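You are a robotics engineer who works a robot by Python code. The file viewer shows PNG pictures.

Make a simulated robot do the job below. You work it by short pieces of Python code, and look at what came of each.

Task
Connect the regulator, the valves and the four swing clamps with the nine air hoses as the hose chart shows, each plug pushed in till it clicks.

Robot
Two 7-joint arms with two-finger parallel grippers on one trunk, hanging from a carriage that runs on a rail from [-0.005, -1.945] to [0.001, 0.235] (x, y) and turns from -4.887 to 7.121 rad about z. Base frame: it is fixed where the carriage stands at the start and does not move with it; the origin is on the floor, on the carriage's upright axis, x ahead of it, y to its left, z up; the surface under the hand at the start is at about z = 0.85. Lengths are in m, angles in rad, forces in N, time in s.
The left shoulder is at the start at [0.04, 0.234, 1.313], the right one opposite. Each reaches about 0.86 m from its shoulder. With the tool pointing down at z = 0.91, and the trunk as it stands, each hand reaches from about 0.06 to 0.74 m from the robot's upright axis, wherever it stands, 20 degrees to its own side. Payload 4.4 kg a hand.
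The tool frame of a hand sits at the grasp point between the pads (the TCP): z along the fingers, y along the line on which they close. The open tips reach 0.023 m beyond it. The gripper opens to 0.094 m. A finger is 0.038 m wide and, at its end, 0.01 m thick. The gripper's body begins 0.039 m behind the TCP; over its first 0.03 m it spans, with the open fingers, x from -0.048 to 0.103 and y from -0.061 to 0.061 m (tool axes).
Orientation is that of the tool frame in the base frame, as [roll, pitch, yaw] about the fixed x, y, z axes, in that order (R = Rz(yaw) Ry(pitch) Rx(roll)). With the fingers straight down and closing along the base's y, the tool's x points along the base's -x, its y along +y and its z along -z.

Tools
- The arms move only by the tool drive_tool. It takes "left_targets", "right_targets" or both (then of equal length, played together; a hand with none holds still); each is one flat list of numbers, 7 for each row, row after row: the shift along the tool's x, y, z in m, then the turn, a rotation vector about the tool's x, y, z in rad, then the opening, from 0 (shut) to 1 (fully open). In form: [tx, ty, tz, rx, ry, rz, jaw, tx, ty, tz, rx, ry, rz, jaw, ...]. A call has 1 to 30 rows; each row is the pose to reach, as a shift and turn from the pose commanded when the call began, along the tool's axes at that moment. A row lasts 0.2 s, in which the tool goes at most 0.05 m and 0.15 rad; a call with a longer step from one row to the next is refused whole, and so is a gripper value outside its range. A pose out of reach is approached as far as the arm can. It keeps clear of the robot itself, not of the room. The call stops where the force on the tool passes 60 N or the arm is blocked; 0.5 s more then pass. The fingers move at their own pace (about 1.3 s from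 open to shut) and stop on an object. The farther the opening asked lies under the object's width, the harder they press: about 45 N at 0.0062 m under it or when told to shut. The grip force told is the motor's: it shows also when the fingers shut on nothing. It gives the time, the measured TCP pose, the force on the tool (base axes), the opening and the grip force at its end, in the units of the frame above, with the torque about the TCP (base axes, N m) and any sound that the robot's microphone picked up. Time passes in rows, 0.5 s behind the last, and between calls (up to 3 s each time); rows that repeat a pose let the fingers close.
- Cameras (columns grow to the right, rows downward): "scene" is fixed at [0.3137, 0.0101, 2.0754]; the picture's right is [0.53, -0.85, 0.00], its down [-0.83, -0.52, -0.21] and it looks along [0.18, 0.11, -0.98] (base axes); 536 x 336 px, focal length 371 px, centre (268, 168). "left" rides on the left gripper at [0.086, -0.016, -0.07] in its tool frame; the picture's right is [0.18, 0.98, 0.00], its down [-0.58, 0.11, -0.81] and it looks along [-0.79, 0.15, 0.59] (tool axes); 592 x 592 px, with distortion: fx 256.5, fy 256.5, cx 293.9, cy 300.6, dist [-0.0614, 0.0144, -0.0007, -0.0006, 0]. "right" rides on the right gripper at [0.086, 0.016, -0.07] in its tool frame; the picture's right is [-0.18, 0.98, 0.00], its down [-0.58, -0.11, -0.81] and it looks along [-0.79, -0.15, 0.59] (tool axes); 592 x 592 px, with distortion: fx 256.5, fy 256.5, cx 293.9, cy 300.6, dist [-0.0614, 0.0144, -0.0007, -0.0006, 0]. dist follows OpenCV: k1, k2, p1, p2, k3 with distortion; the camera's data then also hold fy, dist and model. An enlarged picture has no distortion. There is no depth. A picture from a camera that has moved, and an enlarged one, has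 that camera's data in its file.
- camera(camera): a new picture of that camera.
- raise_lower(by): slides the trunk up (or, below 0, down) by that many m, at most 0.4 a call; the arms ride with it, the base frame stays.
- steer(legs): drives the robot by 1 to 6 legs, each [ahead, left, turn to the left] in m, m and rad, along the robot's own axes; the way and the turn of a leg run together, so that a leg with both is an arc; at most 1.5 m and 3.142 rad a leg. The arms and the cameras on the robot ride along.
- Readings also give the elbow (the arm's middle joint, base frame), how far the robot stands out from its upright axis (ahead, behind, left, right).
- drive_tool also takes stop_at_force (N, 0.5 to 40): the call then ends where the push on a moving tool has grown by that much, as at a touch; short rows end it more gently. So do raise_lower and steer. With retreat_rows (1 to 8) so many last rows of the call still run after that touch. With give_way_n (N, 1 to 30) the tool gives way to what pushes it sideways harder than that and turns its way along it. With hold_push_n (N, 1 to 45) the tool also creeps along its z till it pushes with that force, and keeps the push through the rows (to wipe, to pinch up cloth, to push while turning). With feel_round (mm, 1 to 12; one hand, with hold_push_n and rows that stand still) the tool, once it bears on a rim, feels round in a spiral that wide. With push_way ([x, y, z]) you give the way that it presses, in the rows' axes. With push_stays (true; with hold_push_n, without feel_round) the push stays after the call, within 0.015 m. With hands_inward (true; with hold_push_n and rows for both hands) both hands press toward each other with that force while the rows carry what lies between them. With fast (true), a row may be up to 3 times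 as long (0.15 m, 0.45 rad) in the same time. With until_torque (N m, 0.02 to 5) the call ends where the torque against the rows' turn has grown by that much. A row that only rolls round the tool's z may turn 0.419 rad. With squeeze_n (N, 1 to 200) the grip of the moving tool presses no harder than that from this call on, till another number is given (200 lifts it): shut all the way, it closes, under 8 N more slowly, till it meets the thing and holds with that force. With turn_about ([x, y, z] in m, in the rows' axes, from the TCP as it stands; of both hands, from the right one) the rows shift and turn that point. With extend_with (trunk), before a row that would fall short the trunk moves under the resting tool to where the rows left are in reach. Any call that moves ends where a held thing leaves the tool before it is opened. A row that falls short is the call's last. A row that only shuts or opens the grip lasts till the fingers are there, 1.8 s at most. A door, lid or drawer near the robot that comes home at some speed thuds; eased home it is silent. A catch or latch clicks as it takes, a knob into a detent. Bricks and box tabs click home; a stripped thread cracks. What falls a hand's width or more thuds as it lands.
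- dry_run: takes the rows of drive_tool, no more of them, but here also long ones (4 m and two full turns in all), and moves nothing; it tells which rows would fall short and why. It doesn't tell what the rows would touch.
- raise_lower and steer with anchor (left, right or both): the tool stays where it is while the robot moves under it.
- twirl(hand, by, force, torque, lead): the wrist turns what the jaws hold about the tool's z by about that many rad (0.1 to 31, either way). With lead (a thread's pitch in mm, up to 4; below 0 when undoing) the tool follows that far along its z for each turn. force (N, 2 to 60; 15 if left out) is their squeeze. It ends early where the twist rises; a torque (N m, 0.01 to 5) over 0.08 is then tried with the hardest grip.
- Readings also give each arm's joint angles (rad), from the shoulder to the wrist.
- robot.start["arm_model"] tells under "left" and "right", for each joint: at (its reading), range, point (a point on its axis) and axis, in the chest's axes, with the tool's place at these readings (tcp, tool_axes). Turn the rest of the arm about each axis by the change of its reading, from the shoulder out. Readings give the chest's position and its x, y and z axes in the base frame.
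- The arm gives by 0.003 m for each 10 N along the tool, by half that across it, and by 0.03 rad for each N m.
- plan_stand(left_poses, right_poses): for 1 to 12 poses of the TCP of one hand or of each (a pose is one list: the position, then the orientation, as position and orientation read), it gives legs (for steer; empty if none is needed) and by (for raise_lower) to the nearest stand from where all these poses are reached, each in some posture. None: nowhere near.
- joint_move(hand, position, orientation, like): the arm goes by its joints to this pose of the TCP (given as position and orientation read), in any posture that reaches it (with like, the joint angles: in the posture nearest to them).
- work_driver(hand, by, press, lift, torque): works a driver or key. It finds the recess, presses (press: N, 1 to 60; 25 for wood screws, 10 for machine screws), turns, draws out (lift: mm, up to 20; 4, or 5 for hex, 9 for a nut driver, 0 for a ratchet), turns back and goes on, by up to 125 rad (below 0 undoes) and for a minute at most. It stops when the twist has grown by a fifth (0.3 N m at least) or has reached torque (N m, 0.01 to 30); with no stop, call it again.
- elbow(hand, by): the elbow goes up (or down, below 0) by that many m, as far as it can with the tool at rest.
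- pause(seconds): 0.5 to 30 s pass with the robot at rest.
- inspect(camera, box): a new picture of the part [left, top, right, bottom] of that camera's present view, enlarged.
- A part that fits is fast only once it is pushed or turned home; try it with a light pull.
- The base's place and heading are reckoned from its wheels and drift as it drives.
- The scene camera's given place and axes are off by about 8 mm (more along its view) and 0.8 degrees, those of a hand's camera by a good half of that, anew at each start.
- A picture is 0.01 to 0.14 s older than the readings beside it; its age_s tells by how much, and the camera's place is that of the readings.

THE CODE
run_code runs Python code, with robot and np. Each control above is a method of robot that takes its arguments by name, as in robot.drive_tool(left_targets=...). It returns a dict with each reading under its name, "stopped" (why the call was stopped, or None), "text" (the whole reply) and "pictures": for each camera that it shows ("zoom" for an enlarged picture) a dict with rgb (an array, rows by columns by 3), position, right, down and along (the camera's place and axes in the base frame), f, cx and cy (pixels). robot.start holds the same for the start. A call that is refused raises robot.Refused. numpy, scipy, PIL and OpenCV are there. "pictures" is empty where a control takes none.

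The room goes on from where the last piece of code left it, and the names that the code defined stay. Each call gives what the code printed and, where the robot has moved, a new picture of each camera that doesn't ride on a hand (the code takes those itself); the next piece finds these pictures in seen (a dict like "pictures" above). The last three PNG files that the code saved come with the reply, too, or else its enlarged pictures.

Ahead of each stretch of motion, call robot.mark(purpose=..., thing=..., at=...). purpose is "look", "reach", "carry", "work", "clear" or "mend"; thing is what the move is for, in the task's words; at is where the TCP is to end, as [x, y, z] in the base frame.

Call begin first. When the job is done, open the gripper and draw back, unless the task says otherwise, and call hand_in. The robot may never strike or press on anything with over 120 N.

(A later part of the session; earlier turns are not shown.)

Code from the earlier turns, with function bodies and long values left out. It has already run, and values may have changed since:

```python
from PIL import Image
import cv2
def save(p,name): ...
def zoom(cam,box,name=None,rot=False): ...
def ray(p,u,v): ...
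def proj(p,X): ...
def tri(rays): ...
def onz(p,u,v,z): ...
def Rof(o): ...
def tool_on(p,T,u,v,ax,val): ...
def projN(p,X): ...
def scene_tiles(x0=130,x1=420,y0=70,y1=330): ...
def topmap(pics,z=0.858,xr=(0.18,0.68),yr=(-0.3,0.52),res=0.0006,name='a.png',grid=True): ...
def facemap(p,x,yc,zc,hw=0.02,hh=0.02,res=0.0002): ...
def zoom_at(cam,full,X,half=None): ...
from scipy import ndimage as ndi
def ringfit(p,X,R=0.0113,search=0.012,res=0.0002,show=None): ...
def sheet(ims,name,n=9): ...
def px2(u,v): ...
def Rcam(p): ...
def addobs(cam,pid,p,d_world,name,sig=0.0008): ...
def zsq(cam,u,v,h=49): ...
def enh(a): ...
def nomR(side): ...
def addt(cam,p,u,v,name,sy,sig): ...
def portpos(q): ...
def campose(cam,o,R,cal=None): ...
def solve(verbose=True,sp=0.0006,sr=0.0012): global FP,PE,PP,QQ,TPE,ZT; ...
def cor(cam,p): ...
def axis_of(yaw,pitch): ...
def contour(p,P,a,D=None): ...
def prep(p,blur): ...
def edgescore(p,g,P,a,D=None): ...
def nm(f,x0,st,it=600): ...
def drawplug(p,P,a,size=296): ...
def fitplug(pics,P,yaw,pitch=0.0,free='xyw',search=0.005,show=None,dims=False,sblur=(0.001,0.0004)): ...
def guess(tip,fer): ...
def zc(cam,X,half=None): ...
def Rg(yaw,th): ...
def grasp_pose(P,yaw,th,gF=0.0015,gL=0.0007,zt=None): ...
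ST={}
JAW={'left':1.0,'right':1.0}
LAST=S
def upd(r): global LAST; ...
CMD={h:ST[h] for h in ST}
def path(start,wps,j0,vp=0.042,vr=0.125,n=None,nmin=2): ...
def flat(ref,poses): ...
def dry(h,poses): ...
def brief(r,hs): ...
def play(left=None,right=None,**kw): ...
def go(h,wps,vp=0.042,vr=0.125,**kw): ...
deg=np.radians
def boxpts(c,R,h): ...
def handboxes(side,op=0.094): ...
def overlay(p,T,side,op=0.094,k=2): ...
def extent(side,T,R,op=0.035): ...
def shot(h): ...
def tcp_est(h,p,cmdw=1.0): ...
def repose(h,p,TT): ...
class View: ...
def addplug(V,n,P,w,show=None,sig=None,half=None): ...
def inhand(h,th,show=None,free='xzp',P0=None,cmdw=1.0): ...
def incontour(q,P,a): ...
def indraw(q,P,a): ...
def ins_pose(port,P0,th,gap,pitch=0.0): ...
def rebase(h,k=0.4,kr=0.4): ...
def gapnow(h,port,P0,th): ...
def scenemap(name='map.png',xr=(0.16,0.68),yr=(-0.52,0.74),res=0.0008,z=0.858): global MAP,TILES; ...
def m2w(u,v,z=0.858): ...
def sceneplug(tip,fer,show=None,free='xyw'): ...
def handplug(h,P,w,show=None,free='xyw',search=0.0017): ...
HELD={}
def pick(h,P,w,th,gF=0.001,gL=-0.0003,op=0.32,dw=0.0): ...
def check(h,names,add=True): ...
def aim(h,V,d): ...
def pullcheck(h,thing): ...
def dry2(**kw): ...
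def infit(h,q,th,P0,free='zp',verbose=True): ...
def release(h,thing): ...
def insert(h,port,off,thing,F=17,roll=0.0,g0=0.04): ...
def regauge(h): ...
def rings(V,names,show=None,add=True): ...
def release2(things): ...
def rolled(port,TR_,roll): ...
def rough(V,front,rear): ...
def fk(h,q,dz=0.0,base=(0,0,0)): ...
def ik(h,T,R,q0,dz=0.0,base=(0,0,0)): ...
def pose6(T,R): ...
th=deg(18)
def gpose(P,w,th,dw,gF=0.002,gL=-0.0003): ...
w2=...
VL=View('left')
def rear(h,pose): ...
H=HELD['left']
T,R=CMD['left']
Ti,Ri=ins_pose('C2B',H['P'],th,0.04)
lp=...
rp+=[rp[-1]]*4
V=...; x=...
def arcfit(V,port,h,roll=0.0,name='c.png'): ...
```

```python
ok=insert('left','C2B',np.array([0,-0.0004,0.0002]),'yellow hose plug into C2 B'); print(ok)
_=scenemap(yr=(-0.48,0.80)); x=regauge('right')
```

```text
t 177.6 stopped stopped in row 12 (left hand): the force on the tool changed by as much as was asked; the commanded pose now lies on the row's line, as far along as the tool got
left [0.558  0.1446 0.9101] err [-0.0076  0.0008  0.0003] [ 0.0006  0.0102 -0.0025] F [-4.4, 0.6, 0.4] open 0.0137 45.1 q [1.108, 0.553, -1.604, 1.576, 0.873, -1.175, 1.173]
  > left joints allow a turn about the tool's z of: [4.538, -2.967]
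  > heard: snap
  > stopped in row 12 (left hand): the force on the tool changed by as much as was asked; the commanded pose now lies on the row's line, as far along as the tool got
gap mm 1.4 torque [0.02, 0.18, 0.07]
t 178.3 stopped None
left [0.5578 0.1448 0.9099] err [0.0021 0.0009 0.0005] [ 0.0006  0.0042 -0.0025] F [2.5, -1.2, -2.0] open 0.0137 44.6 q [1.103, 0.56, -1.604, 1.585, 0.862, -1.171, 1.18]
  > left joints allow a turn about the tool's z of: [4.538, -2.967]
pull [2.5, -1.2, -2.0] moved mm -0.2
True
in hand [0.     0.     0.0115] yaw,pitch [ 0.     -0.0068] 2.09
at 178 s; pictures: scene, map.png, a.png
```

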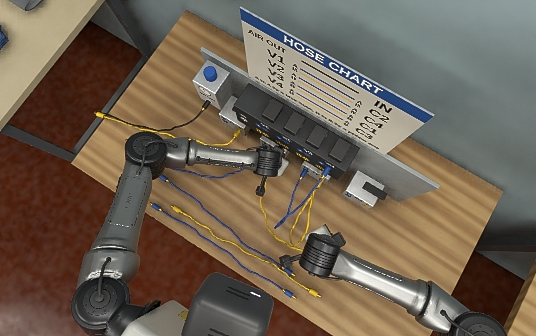

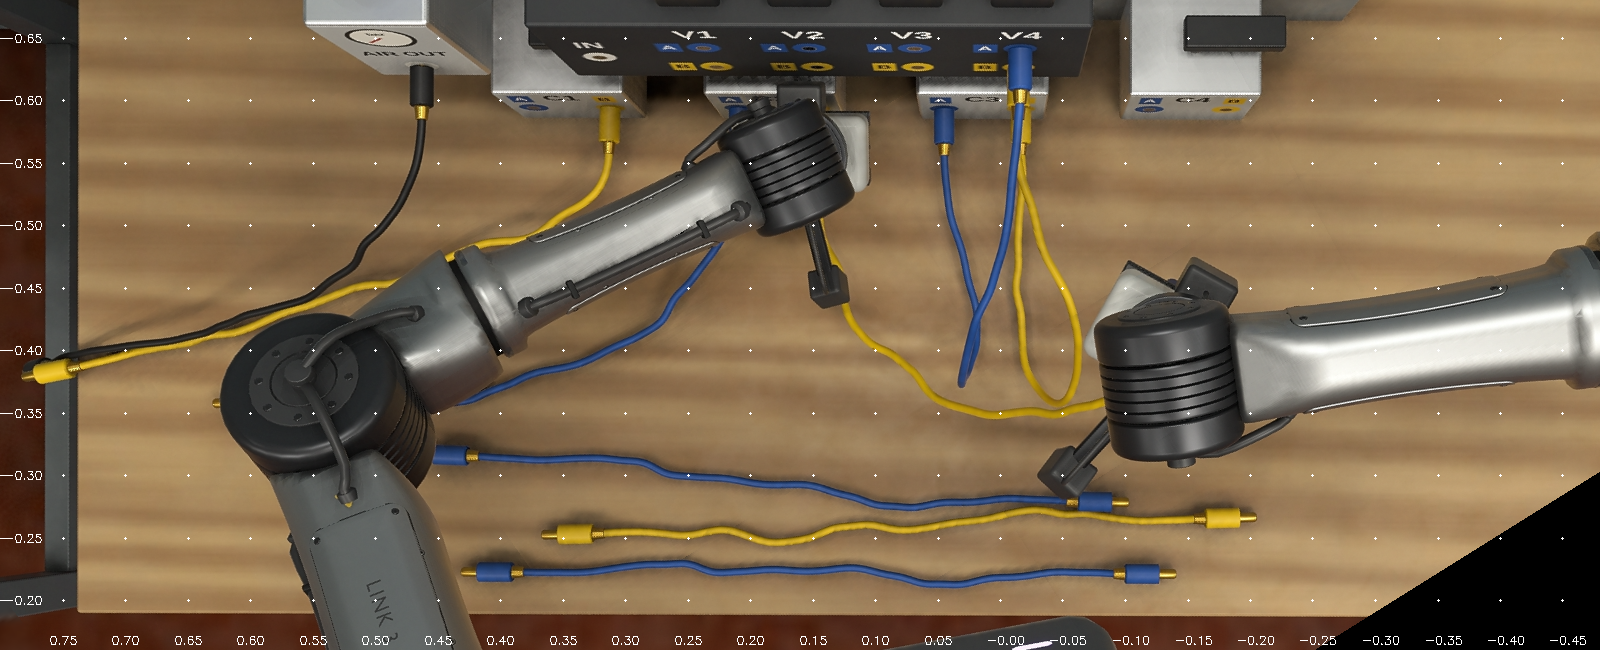

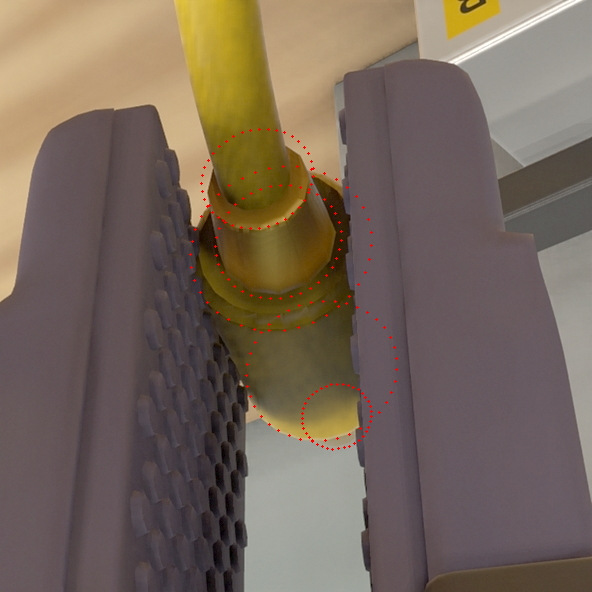

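```python
w=release2({'left':'yellow hose plug in C2 B'})
H=HELD['right']; H['P']=x[:3].copy(); H['pitch']=-0.047; Ti,Ri=ins_pose('V1B',H['P'],H['th'],0.04,H['pitch'])
Pl,wl=np.array([0.3578,0.6165,ZT+0.008]),1.6; Tl,Rl=grasp_pose(Pl,wl,deg(13))
lp=path(CMD['left'],[w['left'],(np.array([0.41,0.28,1.0]),Rg(0.55,deg(15)),0.36),(np.array([0.365,0.48,0.98]),Rg(1.25,deg(13)),0.36),(Tl+[0,0,0.035],Rl,0.36)],JAW['left'])
rp=path(CMD['right'],[(np.array([0.41,0.04,1.13]),Rg(-0.15,deg(19)),0),(np.array([0.475,0.175,1.085]),Ri,0),(Ti,Ri,0)],0,vp=0.034)
rp=[(*CMD['right'],0)]*max(5,len(lp)-len(rp))+rp; print(len(lp),len(rp))
if dry2(left=lp,right=rp+[(*ins_pose('V1B',H['P'],H['th'],-0.006,H['pitch']),0)]):
    robot.mark(purpose='carry',thing='yellow hose from C2 B to V1 B; the left hand goes to the blue hose in C2 A',at=ins_pose('V1B',H['P'],H['th'],0.0)[0].tolist())
    play(left=lp,right=rp); rebase('left',0.25,0.25); rebase('right',0.25,0.25)
    V,d=check('right',['V2B','IN','V3B','C1A']); x=regauge('right')
```

```text
t 178.9 stopped None
left [0.556  0.1435 0.9102] err [-0.0007 -0.0004  0.0008] [ 0.0006  0.0042 -0.0025] F [0.0, -0.2, -0.3] open 0.031 0.0 q [1.103, 0.559, -1.602, 1.587, 0.86, -1.173, 1.182]
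  > left joints allow a turn about the tool's z of: [4.538, -2.967]
17 19
every row is in reach
t 183.1 stopped None
left [0.3589 0.5916 0.9127] err [0.0004 0.0003 0.0005] [-0.0018 -0.0045 -0.0024] F [-0.2, -0.3, -0.6] open 0.034 0.0 q [0.86, 1.447, -1.501, 1.686, 1.138, -1.037, 2.03]
right [0.5197 0.201  1.0384] err [0.001  0.0016 0.0001] [ 0.0006  0.0032 -0.0005] F [-0.1, -0.1, 0.4] open 0.0138 45.0 q [1.452, -0.255, -1.791, 1.173, -1.972, 1.319, -1.609]
  > left joints allow a turn about the tool's z of: [5.061, -0.873]
  > right joints allow a turn about the tool's z of: [5.061, -1.396]
pose-cmd [0.3841 0.6004 0.0687] [ 0.0017  0.0018 -0.0008]
V2B [ 0.     -0.9125 -0.4994] [0.011  0.0111 6.0926] 
IN [ 0.     -0.4009 -0.5383] [0.0111 0.0109 5.8032] 
V3B [ 0.     -1.1434 -0.5234] [0.0111 0.0111 6.4263] 
C1A [ 0.     -0.3489 -0.6504] [0.011  0.011  5.5547] 
in hand [0.    0.    0.033] yaw,pitch [ 0.     -0.0023] 2.34
at 183 s; pictures: scene, b.png, a.png
```

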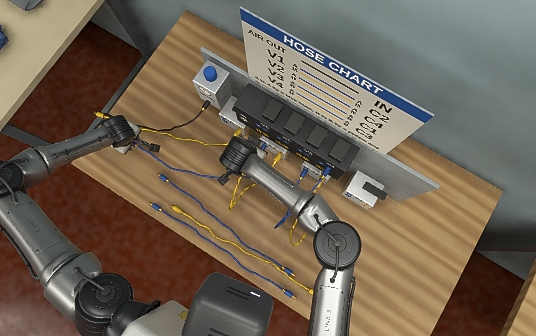

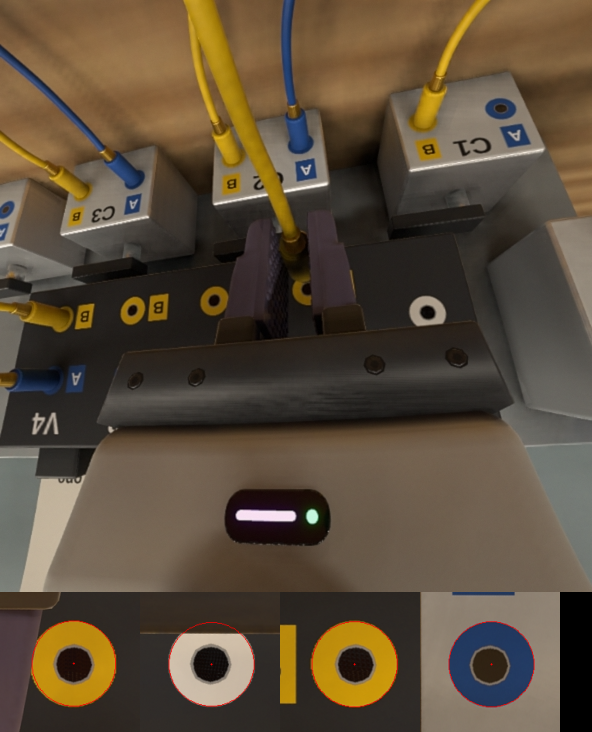

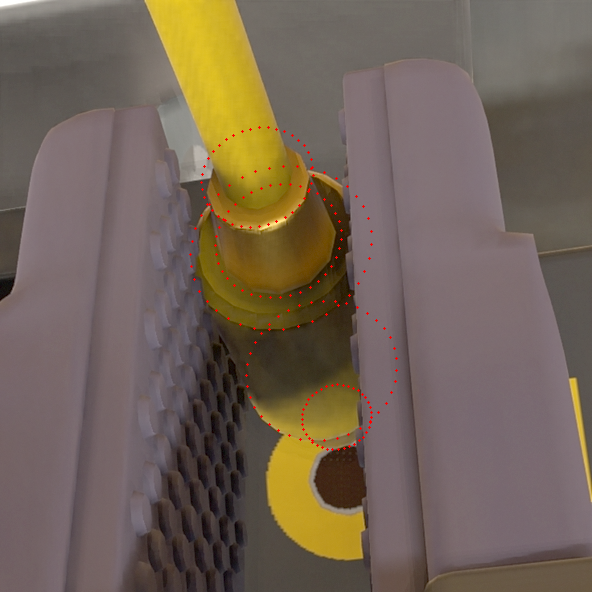

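```python
ok=insert('right','V1B',np.array([0,-0.0012,-0.0009]),'yellow hose plug into V1 B'); print(ok)
show=[]; P2,w2=handplug('left',Pl,wl,show,search=0.0067); VL=View('left'); save(VL.full,'b.png')
pc=VL.z(P2-0.01*axis_of(w2,0),50); x,s=fitplug([pc],P2,w2,free='xyzwp',search=0,sblur=(0.0003,0.00012),show=show); print(x[:5],s); sheet(show,'a.png',2)
_=scenemap(yr=(-0.48,0.80))
```

```text
t 186.1 stopped stopped in row 12 (right hand): the force on the tool changed by as much as was asked; the commanded pose now lies on the row's line, as far along as the tool got
right [0.5554 0.1993 1.0378] err [-0.0095  0.0013  0.0004] [0.0006 0.0102 0.0037] F [-2.7, 1.6, -0.8] open 0.0138 44.5 q [1.44, -0.284, -1.782, 1.009, -1.939, 1.279, -1.744]
  > right joints allow a turn about the tool's z of: [5.061, -1.222]
  > stopped in row 12 (right hand): the force on the tool changed by as much as was asked; the commanded pose now lies on the row's line, as far along as the tool got
gap mm 3.3 torque [0.04, 0.13, 0.13]
NO SNAP
False
hand fit [0.3578 0.6142 0.8579 1.6125 0.    ] [-0.0349 -2.3205  0.    ] 0.012 2.14 pose-cmd [-0.1693 -0.2032 -0.4796]
[0.3578 0.6142 0.858  1.611  0.0154] 2.1274002289432383
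at 186 s; pictures: scene, b.png, a.png, map.png
```

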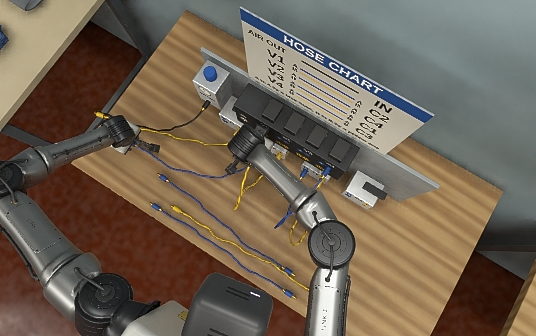

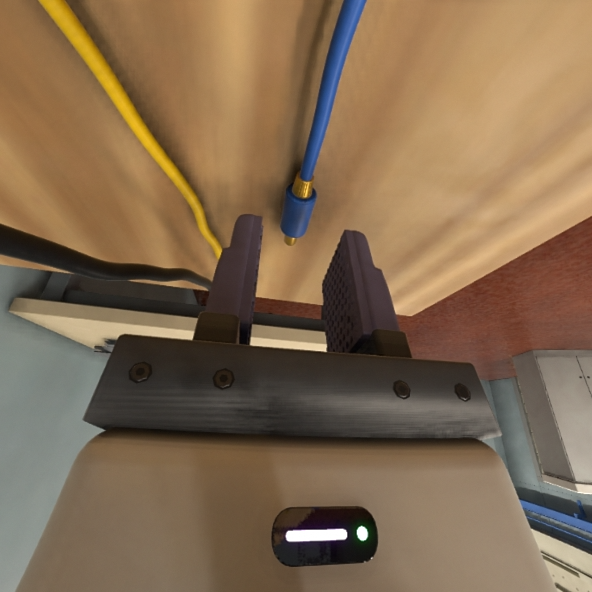

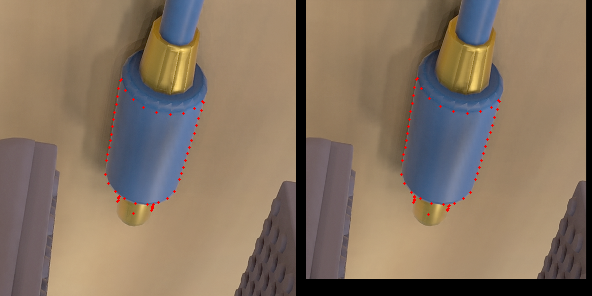

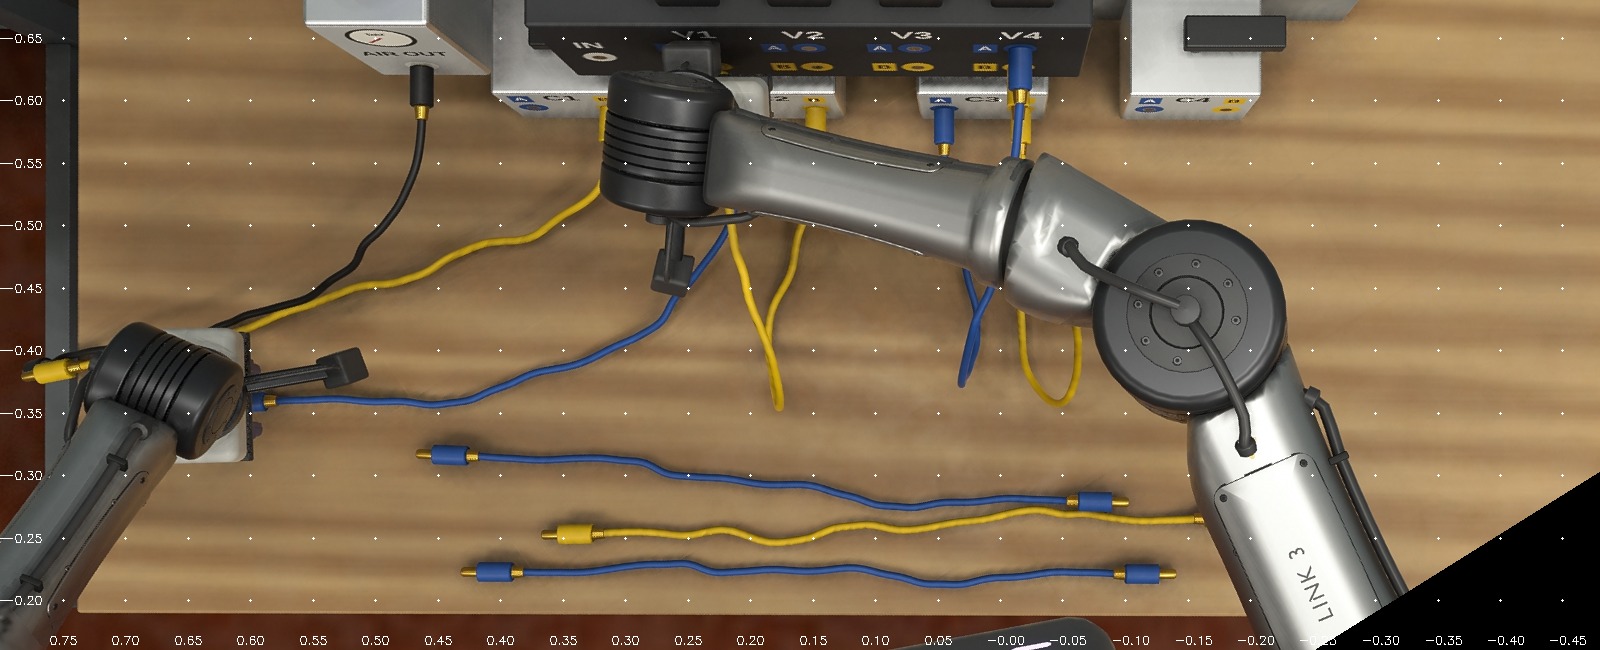

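```python
H=HELD['right']; q,_=inhand('right',H['th'],cmdw=0); x=infit('right',q,H['th'],H['P']); Image.fromarray(indraw(q,x[:3],axis_of(x[3],x[4]))).save('a.png')
V=View('right',0); show=[]; d=rings(V,['V2B','IN','V3B','C1A'],show,False); save(V.full,'b.png')
def locate(V,d):
    """shift of the hand that makes the rings' rays meet the ports"""
    A=np.zeros((3,3)); b=np.zeros(3); c=V.full['position']
    for n,e in d.items():
        r_=PP[n]+e-c; r_/=np.linalg.norm(r_); M=np.eye(3)-np.outer(r_,r_); A+=M; b+=M@(PP[n]-c)
    return np.linalg.solve(A,b)
sh=locate(V,d); print('shift',sh*1000); Pw=V.T[0]+sh+V.T[1]@Rg(0,H['th']).T@x[:3]; print('plug shoulder rel. port',(Pw-PP['V1B'])*1000,'hand',V.T[0]+sh,'cmd',CMD['right'][0])
VS=View('scene'); save(VS.z(np.array([0.58,0.2,1.11])),'c.png')
```

```text
in hand [0.     0.     0.4247] yaw,pitch [0.     0.0251] 2.37
V2B [0.     0.467  0.0794] [0.011  0.011  6.5281] 
IN [0.     0.226  0.0886] [0.0111 0.011  7.7114] 
V3B [0.     0.7424 0.0269] [0.011  0.0111 6.7587] 
C1A [0.     0.1875 0.5021] [0.011  0.011  5.5142] 
shift [-0.2595 -0.4124 -0.0129]
plug shoulder rel. port [-3.7531  0.0666 -0.8659] hand [0.5551 0.1992 1.0373] cmd [0.5567 0.1981 1.0374]
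at 186 s; pictures: a.png, b.png, c.png
```

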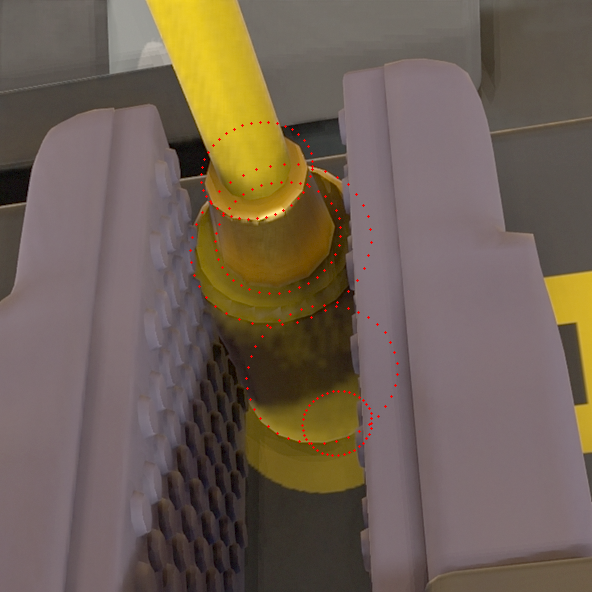

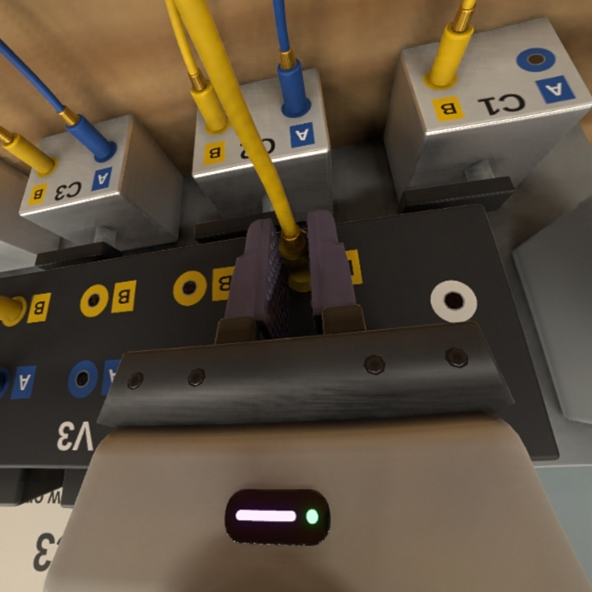

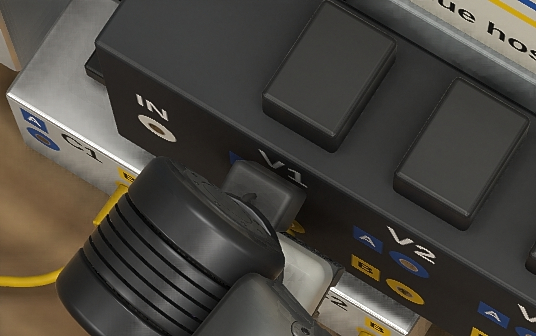

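```python
H['P']=x[:3].copy(); H['pitch']=-0.025; off=np.array([0,-0.0002,-0.0001])
def pose_(g): T,R=ins_pose('V1B',H['P'],H['th'],g,H['pitch']); return T+off,R
print(pose_(0.004)[0],CMD['right'][0])
robot.mark(purpose='work',thing='yellow hose plug into V1 B',at=pose_(0.001)[0].tolist())
r=play(right=[(*pose_(g),0) for g in(0.004,0.002,0,-0.002,-0.004,-0.006)],stop_at_force=22); print(r['right_ft_torque'],(pose_(0)[0]-ST['right'][0])*1000)
if r['stopped']: CMD['right']=(np.array([ST['right'][0][0]-0.0005*r['right_wrist_force'][0],*CMD['right'][0][1:]]),CMD['right'][1])
q,_=inhand('right',H['th'],cmdw=0); x=infit('right',q,H['th'],H['P']); Image.fromarray(indraw(q,x[:3],axis_of(x[3],x[4]))).save('a.png')
```

```text
[0.5551 0.1991 1.0384] [0.5567 0.1981 1.0374]
t 187.7 stopped None
right [0.5575 0.1983 1.0381] err [-0.0076 -0.0007 -0.0003] [-0.0006  0.0002 -0.0009] F [-18.4, -5.2, 2.3] open 0.0138 45.3 q [1.44, -0.291, -1.777, 0.979, -1.925, 1.279, -1.766]
  > right joints allow a turn about the tool's z of: [5.061, -1.222]
[0.06, -0.34, -0.12] [1.6038 0.763  0.2964]
in hand [ 0.      0.     -0.0112] yaw,pitch [0.     0.0285] 2.35
at 188 s; pictures: scene, a.png
```

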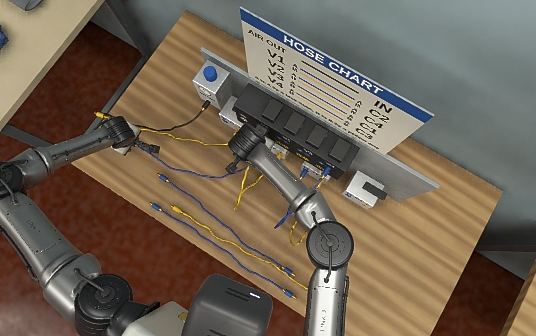

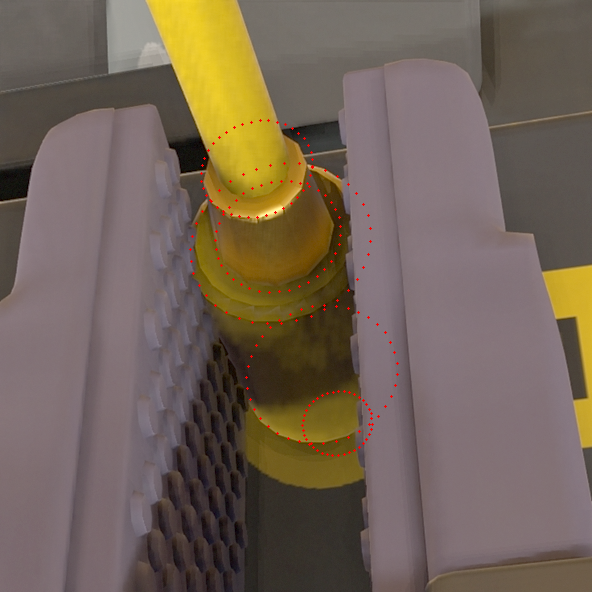

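```python
T,R=CMD['right']; T=T+[-0.0072,-0.0006,-0.0002]
robot.mark(purpose='mend',thing='take the load off the yellow plug in V1 B',at=T.tolist())
r=play(right=[(T,R,0)]); print(r['right_ft_torque'])
V=View('right',0); d=rings(V,['V2B','IN','V3B','C1A'],None,False); sh=locate(V,d); Tt=V.T[0]+sh; print('hand',Tt,'cmd',T)
q,_=inhand('right',H['th'],cmdw=0); Rl_=Rg(0,H['th'])@V.T[1].T
for dx in(0,-0.001,-0.002,-0.003):
    x=infit('right',q,H['th'],H['P']+[dx,0,-0.42*dx],verbose=False); print(dx,'shoulder rel. port',(Tt+Rl_.T@x[:3]-PP['V1B'])*1000,'pitch',(Rl_.T@axis_of(0,x[4]))[2])
```

```text
t 188.2 stopped None
right [0.5575 0.1982 1.0381] err [-0.0004 -0.0002 -0.0001] [ 0.0024 -0.0008 -0.0008] F [-3.7, -0.5, 0.2] open 0.0138 45.0 q [1.44, -0.288, -1.778, 0.993, -1.927, 1.281, -1.758]
  > right joints allow a turn about the tool's z of: [5.061, -1.222]
[0.02, -0.19, -0.04]
V2B [ 0.     -0.4184  0.0937] [0.0111 0.011  6.5865] 
IN [ 0.     -0.9113  0.1402] [0.011  0.011  7.6884] 
V3B [ 0.     -0.1771 -0.0015] [0.0111 0.011  7.005 ] 
C1A [ 0.     -1.0149  0.7291] [0.011  0.011  5.5942] 
hand [0.5568 0.1994 1.0377] cmd [0.5579 0.1984 1.0382]
0 shoulder rel. port [-2.291   0.1559 -0.8697] pitch 0.052248863699967694
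-0.001 shoulder rel. port [-3.3005  0.1579 -0.5009] pitch 0.053750394723639454
-0.002 shoulder rel. port [-4.3087  0.1601 -0.1871] pitch 0.04857082969505113
-0.003 shoulder rel. port [-5.3164  0.1623  0.1097] pitch 0.04246340011146911
at 188 s; pictures: scene, 748_zoom.png, 749_zoom.png, 751_zoom.png
```

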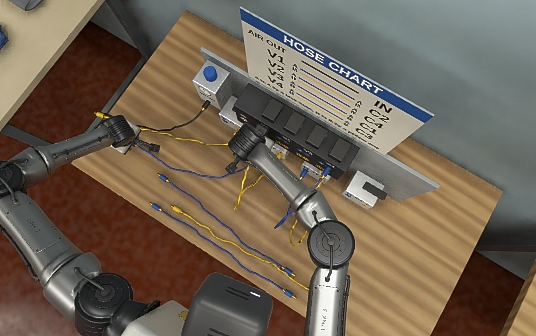

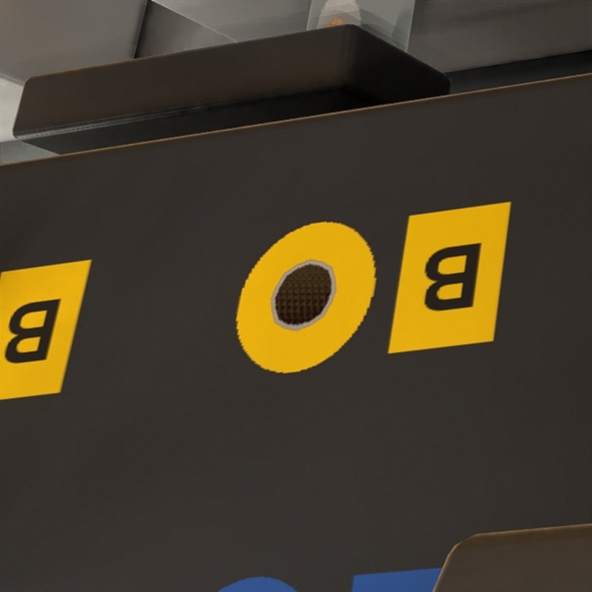

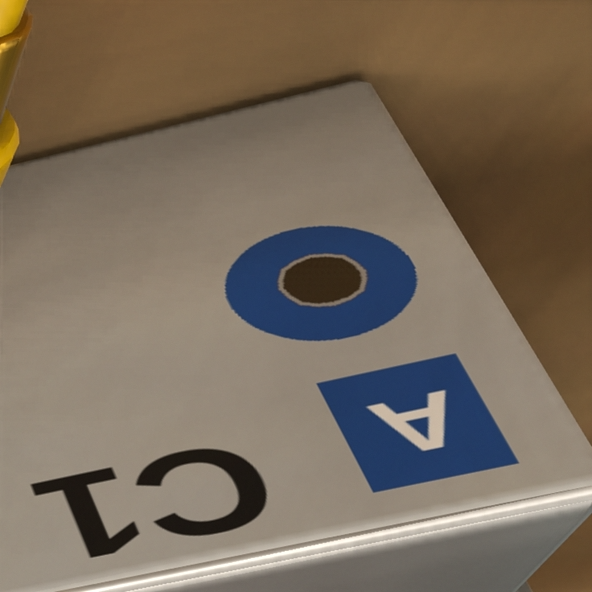

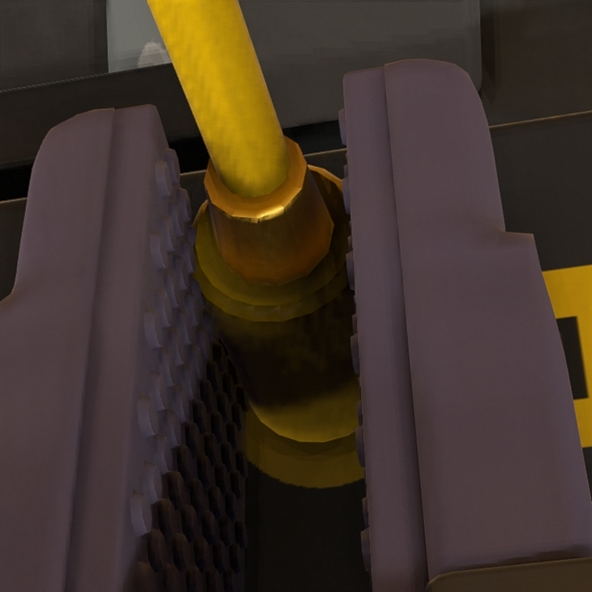

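```python
T,R=CMD['right']; th2=deg(27); Rn=Rg(QQ[3],th2); Tn=np.array([0.5520,0.1983,1.0350])
robot.mark(purpose='mend',thing='grip the yellow plug in V1 B anew with more tilt',at=Tn.tolist())
T=T+[-0.0015,0,0]
r=play(right=[(T,R,0.0),(T,R,0.22)]+path((T,R),[(Tn,Rn,0.22)],0.22,vp=0.005,vr=0.08))
P0=np.array([0.0274+0.0045,0,-0.0152]); q,_=inhand('right',th2,P0=P0); Image.fromarray(indraw(q,P0,axis_of(0,0.05))).save('a.png')
```

```text
t 190.2 stopped None
right [0.5525 0.1986 1.0348] err [ 0.0005  0.0003 -0.0002] [ 0.0023  0.0012 -0.0015] F [-0.5, -0.4, 0.3] open 0.0207 0.0 q [1.457, -0.271, -1.84, 1.098, -2.047, 1.253, -1.613]
  > right joints allow a turn about the tool's z of: [5.061, -1.396]
at 190 s; pictures: scene, a.png
```

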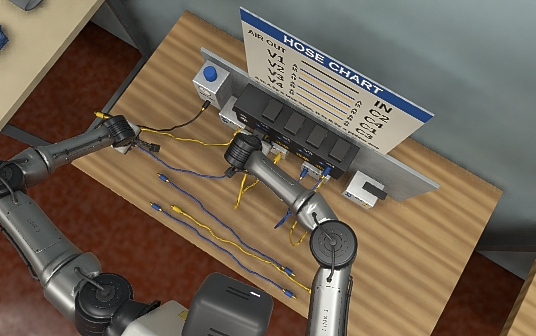

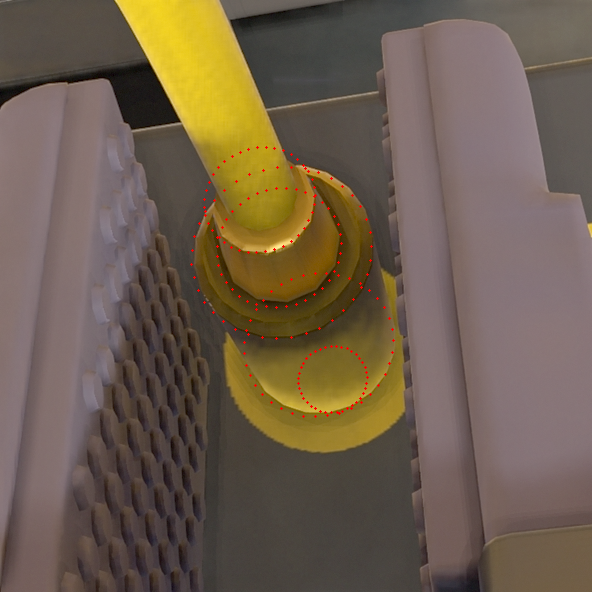

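```python
T,R=CMD['right']; r=play(right=[(T,R,0.0),(T,R,0.0)])
HELD['right']=dict(th=th2,P=P0+[-0.0005,0,-0.0003],pitch=0.0); H=HELD['right']; x=regauge('right')
V=View('right'); d=rings(V,['V2B','IN','V3B'],None,False); sh=locate(V,d); print('shift',sh*1000,(V.T[0]+sh-CMD['right'][0])*1000)
H['P']=x[:3].copy(); H['pitch']=float(np.clip(x[4]-0.005,0,0.06)); off=-(V.T[0]+sh-CMD['right'][0])*[0,1,1]; print(H,off, ins_pose('V1B',H['P'],th2,0.0035,H['pitch'])[0]+off,T)
```

```text
t 191.1 stopped None
right [0.5524 0.1989 1.0349] err [ 0.0004  0.0006 -0.0001] [ 0.0023  0.0022 -0.0005] F [0.2, 0.6, -0.2] open 0.0141 45.4 q [1.457, -0.271, -1.838, 1.098, -2.047, 1.253, -1.614]
  > right joints allow a turn about the tool's z of: [5.061, -1.396]
in hand [ 0.      0.     -0.0356] yaw,pitch [0.     0.0334] 2.41
V2B [ 0.     -0.4261  0.0262] [0.0111 0.0111 6.5177] 
IN [ 0.     -0.3534 -0.1265] [0.011  0.0111 7.3494] 
V3B [ 0.     -0.4666  0.1368] [0.0111 0.0111 6.7264] 
shift [ 0.0557  0.4018 -0.0234] [ 0.0406  0.9727 -0.1407]
{'th': np.float64(0.47123889803846897), 'P': array([ 0.0314,  0.    , -0.0155]), 'pitch': 0.02841453446447847} [-0.     -0.001   0.0001] [0.5523 0.1983 1.0363] [0.552  0.1983 1.035 ]
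at 191 s; pictures: scene, a.png
```

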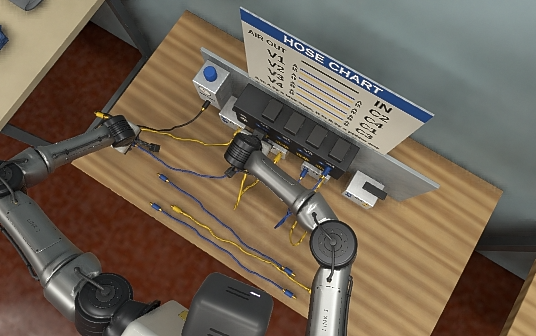

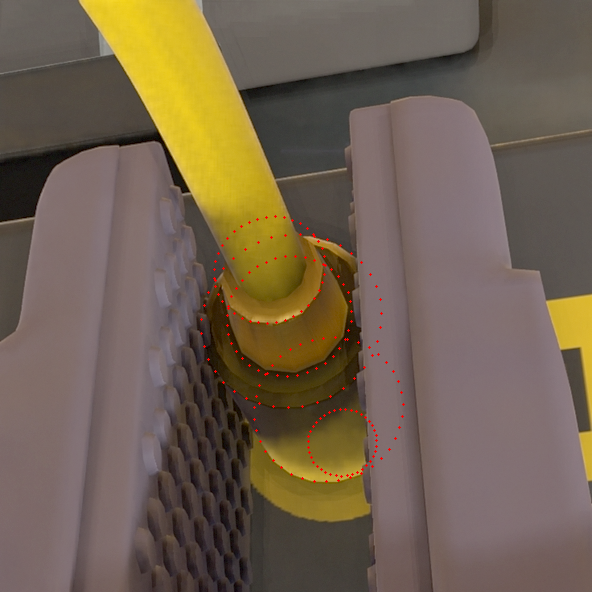

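```python
ok=insert('right','V1B',off,'yellow hose plug into V1 B',F=20,g0=0.005); print(ok)
q,_=inhand('right',th2,P0=H['P'],cmdw=0); save(q,'a.png')
```

```text
t 192.6 stopped None
right [0.5563 0.1992 1.0364] err [-0.0057  0.0009  0.0001] [-0.0014  0.0098  0.0028] F [-13.6, -2.4, 2.8] open 0.0141 45.5 q [1.454, -0.281, -1.824, 1.051, -2.007, 1.255, -1.67]
  > right joints allow a turn about the tool's z of: [5.061, -1.396]
  > heard: snap
gap mm -0.5 torque [-0.06, 0.15, -0.08]
t 193.6 stopped None
right [0.556  0.1989 1.0363] err [0.0029 0.0006 0.0004] [0.0005 0.0038 0.0016] F [5.7, 3.1, -2.4] open 0.0141 44.8 q [1.454, -0.276, -1.827, 1.07, -2.016, 1.255, -1.653]
  > right joints allow a turn about the tool's z of: [5.061, -1.396]
pull [5.7, 3.1, -2.4] moved mm -0.3
True
at 194 s; pictures: scene, a.png
```

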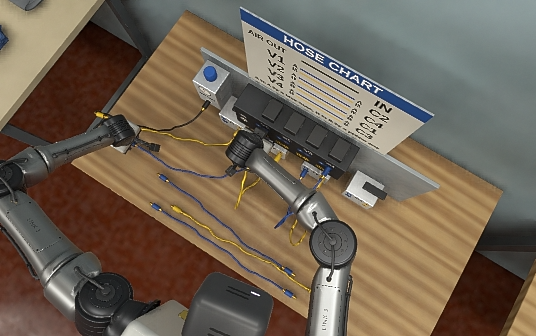

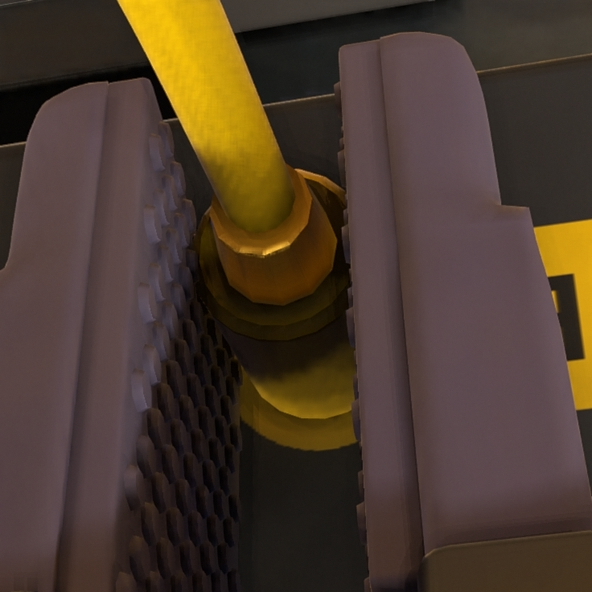

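```python
w=release2({'right':'yellow hose plug in V1 B'})
Pr,wr=np.array([0.2655,-0.1895,ZT+0.008]),-1.55; th=deg(18); Tr,Rr=grasp_pose(Pr,wr,th)
rp=path(CMD['right'],[(w['right'][0]+[0,0,0.008],w['right'][1],0.36),(np.array([0.44,0.08,1.12]),Rg(-0.2,th),0.36),(np.array([0.345,-0.07,1.04]),Rg(-0.85,deg(12)),0.36),(np.array([0.285,-0.15,0.96]),Rg(-1.35,deg(14)),0.33),(Tr+[0,0,0.035],Rr,0.3)],JAW['right'])
if dry2(right=rp+[(Tr,Rr,0.3)]):
    robot.mark(purpose='reach',thing='yellow hose for C4 B and V2 B, right plug',at=Tr.tolist())
    play(right=rp); rebase('right',0.25,0.25)
    show=[]; P2,w2=handplug('left',P2,w2,show,search=0.0034); VL=View('left'); th=deg(14)
    robot.mark(purpose='reach',thing='free end of the blue hose in C2 A, for V1 A',at=grasp_pose(P2,w2,th)[0].tolist())
    q=pick('left',P2-(VL.T[0]-CMD['left'][0])*[1,1,0]+[0,0.0007,0],w2,th,gF=0.003); x=regauge('left')
```

```text
t 194.4 stopped None
right [0.5555 0.1969 1.0362] err [ 0.0001 -0.0014  0.0003] [0.0005 0.0038 0.0016] F [-0.1, 1.0, -0.4] open 0.0311 0.1 q [1.454, -0.276, -1.827, 1.065, -2.014, 1.255, -1.656]
  > right joints allow a turn about the tool's z of: [5.061, -1.396]
every row is in reach
t 199.0 stopped None
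right [ 0.2644 -0.1638  0.9143] err [-0.0005 -0.001   0.001 ] [ 0.0001  0.0034 -0.0027] F [0.7, 0.1, -1.1] open 0.0311 0.1 q [1.1, 0.602, -1.969, 2.281, -2.236, 1.676, 0.244]
  > right joints allow a turn about the tool's z of: [2.967, -3.491]
hand fit [0.3576 0.6153 0.8579 1.6135 0.    ] [-0.1607  1.1577  0.    ] 0.001 2.04 pose-cmd [ 0.4843  0.7518 -0.3374]
t 201.4 stopped None
left [0.3585 0.5894 0.8775] err [0.0002 0.0011 0.001 ] [-0.0003 -0.0016 -0.0033] F [1.0, 0.5, 3.0] open 0.0143 44.9 q [0.812, 1.384, -1.518, 1.623, 1.089, -0.988, 2.082]
  > left joints allow a turn about the tool's z of: [5.061, -0.873]
in hand [0.     0.     0.2569] yaw,pitch [0.     0.0612] 2.03
at 201 s; pictures: scene, a.png
```

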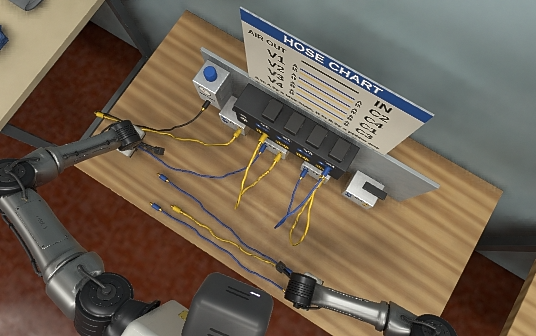

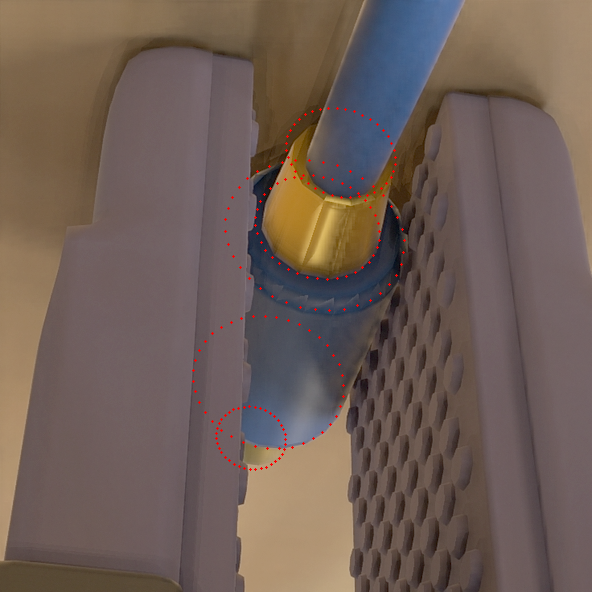

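```python
def gauge_on_table(h,lift=0.0):
    H=HELD[h]; th=H['th']; q,_=inhand(h,th); zr=0.008-lift-0.019*np.sin(th)-0.023*np.cos(th); out=[]
    for dx in(0.002,0,-0.002,-0.004):
        x=infit(h,q,th,H['P']+[dx,0,-0.45*dx],verbose=False); low=min(x[2],x[2]-0.027*x[4]); out.append((dx,low-zr,x)); print(dx,'low end off table mm',round((low-zr)*1000,2),'pitch',round(x[4],3))
    e=np.array([o[1] for o in out]); dx=float(np.polyval(np.polyfit(e,[o[0] for o in out],1),0)); dx=float(np.clip(dx,-0.005,0.003))
    x=infit(h,q,th,H['P']+[dx,0,-0.45*dx]); print('dx',dx,'ahead of F mm',(x[0]-0.019*np.cos(th)-0.023*np.sin(th))*1000); Image.fromarray(indraw(q,x[:3],axis_of(x[3],x[4]))).save('a.png'); return x
x=gauge_on_table('left')
```

```text
0.002 low end off table mm -2.8 pitch 0.075
0 low end off table mm -1.44 pitch 0.051
-0.002 low end off table mm -0.36 pitch 0.038
-0.004 low end off table mm 0.81 pitch 0.022
in hand [0.     0.     0.0184] yaw,pitch [0.     0.0341] 2.14
dx -0.002590178402345337 ahead of F mm 0.4098215976546648
at 201 s; pictures: a.png
```

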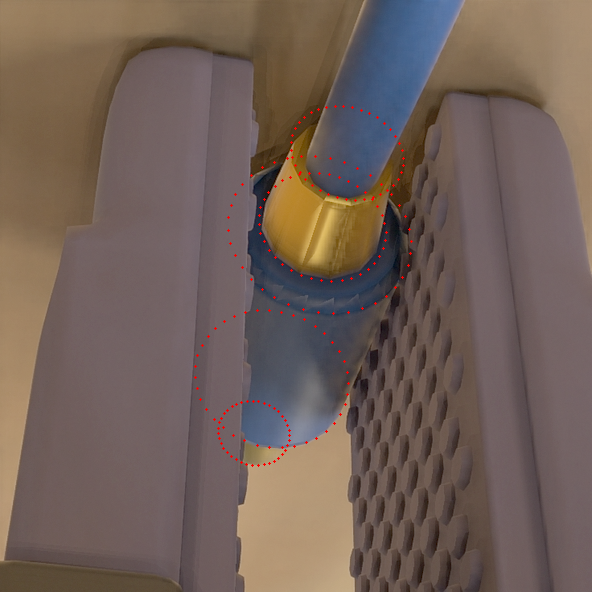

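```python
T,R=CMD['left']; T2=T-0.003*axis_of(w2,0)+[0,0,0.0006]
robot.mark(purpose='mend',thing='shift the grip on the blue plug 3 mm back',at=T2.tolist())
r=play(left=[(T+[0,0,0.0006],R,0.22),(T2,R,0.22),(T2,R,0.22),(T2,R,0.0),(T2,R,0.0)])
HELD['left']['P']=x[:3]+[0.003,0,0]; x=gauge_on_table('left')
```

```text
t 203.4 stopped None
left [0.3575 0.5857 0.8773] err [-0.0009  0.0004  0.0002] [-0.0003 -0.0016 -0.0033] F [-0.7, -0.8, 0.0] open 0.0143 45.1 q [0.81, 1.382, -1.517, 1.632, 1.084, -0.995, 2.093]
  > left joints allow a turn about the tool's z of: [5.061, -0.873]
0.002 low end off table mm -0.44 pitch 0.063
0 low end off table mm 0.34 pitch 0.062
-0.002 low end off table mm 1.66 pitch 0.039
-0.004 low end off table mm 2.92 pitch 0.02
in hand [0.     0.     1.2204] yaw,pitch [0.     0.0675] 2.14
dx 0.0009461288782325476 ahead of F mm 4.3559504758872105
at 203 s; pictures: scene, a.png
```

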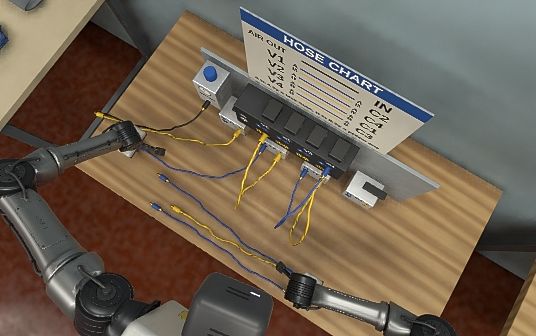

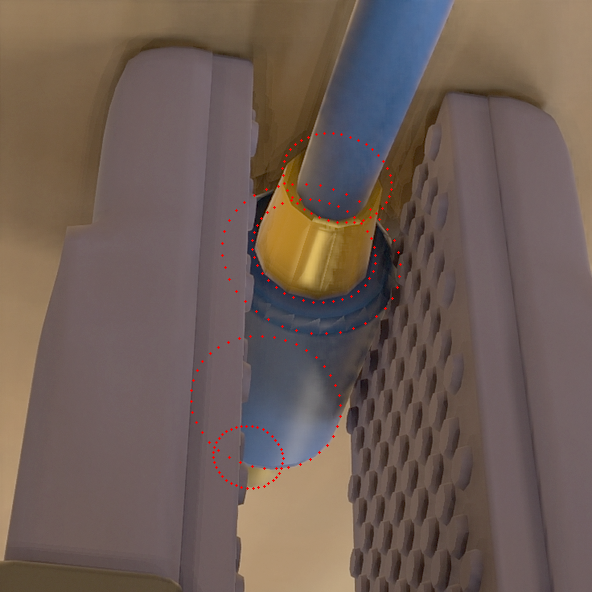

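```python
H=HELD['left']; H['P']=x[:3]+[-0.0005,0,0.0002]; H['pitch']=0.05; T=CMD['left'][0]; Ti,Ri=ins_pose('V1A',H['P'],th,0.04,H['pitch'])
wps=[(T+[0.003,-0.02,0.05],CMD['left'][1],0),(np.array([0.39,0.45,1.06]),Rg(1.05,th),0),(np.array([0.47,0.28,1.11]),Rg(0.3,th),0),(Ti,Ri,0)]
pp=path(CMD['left'],wps,0,vp=0.036); print([round(float(np.linalg.norm(rear('left',a)-PP['C2A']+[0.037,0,0])),3) for a in pp])
if dry2(left=pp+[(*ins_pose('V1A',H['P'],th,-0.006,H['pitch']),0)]):
    robot.mark(purpose='carry',thing='blue hose from C2 A to V1 A',at=ins_pose('V1A',H['P'],th,0.0)[0].tolist())
    play(left=pp); rebase('left',0.25,0.25)
    V,d=check('left',['V2A','V2B','V3A','V3B','IN']); x=regauge('left'); dd=arcfit(V,'V1A','left')
```

```text
[0.415, 0.405, 0.392, 0.379, 0.366, 0.353, 0.339, 0.324, 0.308, 0.293, 0.278, 0.263, 0.249, 0.235, 0.218, 0.201, 0.191, 0.186]
every row is in reach
t 207.5 stopped None
left [0.5173 0.1999 1.088 ] err [-0.0025  0.0005 -0.0001] [-0.0004 -0.0017 -0.0017] F [-0.1, 0.2, 0.0] open 0.0143 45.0 q [1.258, 0.784, -1.353, 1.927, 1.189, -1.552, 1.101]
  > left joints allow a turn about the tool's z of: [4.189, -2.094]
pose-cmd [-1.0403  0.0722 -0.2484] [-0.0006 -0.0012 -0.0016]
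V2A [ 0.      0.1343 -0.9341] [0.0111 0.0111 4.4344] 
V2B [ 0.      0.0764 -1.0762] [0.0111 0.0111 6.929 ] 
V3A [ 0.     -0.1346 -0.8996] [0.0111 0.0111 4.5005] 
V3B [ 0.     -0.1578 -1.0789] [0.0111 0.0111 6.7822] 
IN [ 0.      0.6915 -1.0966] [0.0109 0.0112 6.3824] 
in hand [0.     0.     0.0026] yaw,pitch [0.     0.0653] 1.85
arc V1A [ 0.      0.3605 -0.906 ] 3.61
at 207 s; pictures: scene, b.png, a.png, c.png
```

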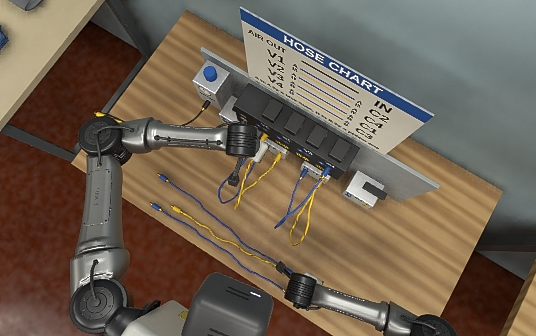

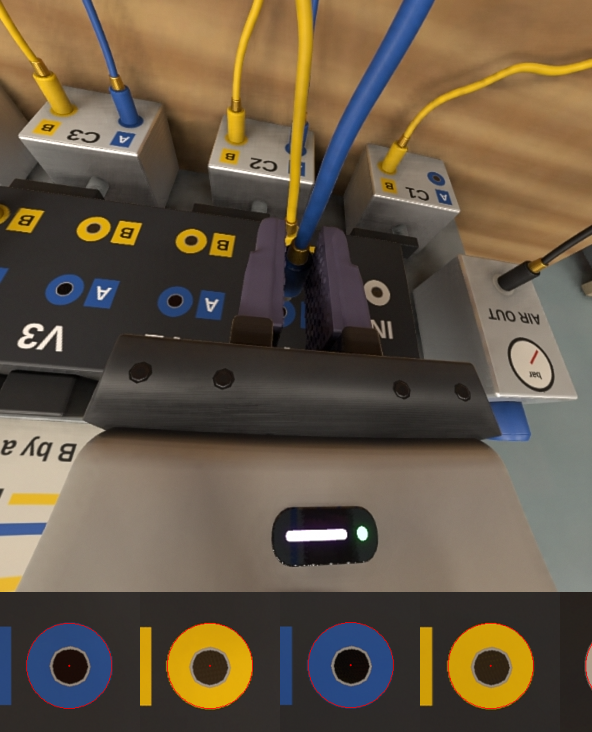

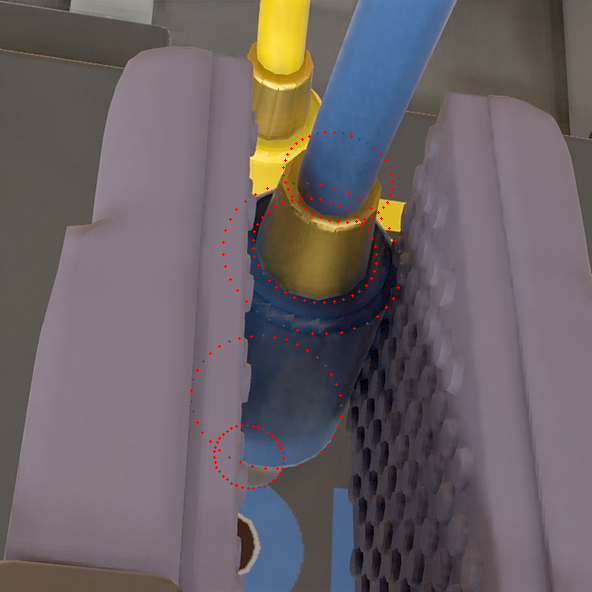

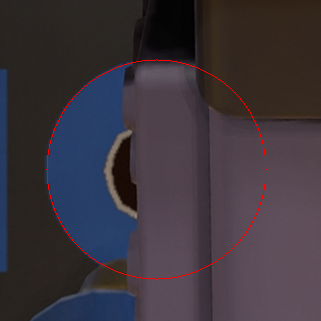

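```python
def aim3(h,V,d):
    off=-(V.T[0]+locate(V,d)-CMD[h][0]); print('offset mm',off*1000); return off
off=aim3('left',V,d)
ok=insert('left','V1A',off,'blue hose plug into V1 A',F=19); print(ok)
_=scenemap(yr=(-0.48,0.85))
```

```text
offset mm [ 0.4177  0.2451 -0.4108]
t 210.7 stopped stopped in row 12 (left hand): the force on the tool changed by as much as was asked; the commanded pose now lies on the row's line, as far along as the tool got
left [0.5588 0.1982 1.0877] err [-0.0076 -0.0013  0.    ] [-0.0035  0.0054 -0.0094] F [-6.8, 0.6, 1.0] open 0.0143 44.9 q [1.272, 0.723, -1.339, 1.765, 1.201, -1.538, 0.997]
  > left joints allow a turn about the tool's z of: [4.014, -2.094]
  > heard: snap
  > stopped in row 12 (left hand): the force on the tool changed by as much as was asked; the commanded pose now lies on the row's line, as far along as the tool got
gap mm 1.4 torque [0.02, 0.14, -0.03]
t 211.3 stopped None
left [0.5584 0.1979 1.0873] err [ 0.0019 -0.0016  0.    ] [-0.0006 -0.0087  0.0002] F [4.0, -1.7, 0.3] open 0.0143 45.1 q [1.269, 0.726, -1.342, 1.78, 1.185, -1.536, 1.012]
  > left joints allow a turn about the tool's z of: [4.014, -2.269]
pull [4.0, -1.7, 0.3] moved mm -0.4
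True
at 211 s; pictures: scene, map.png
```

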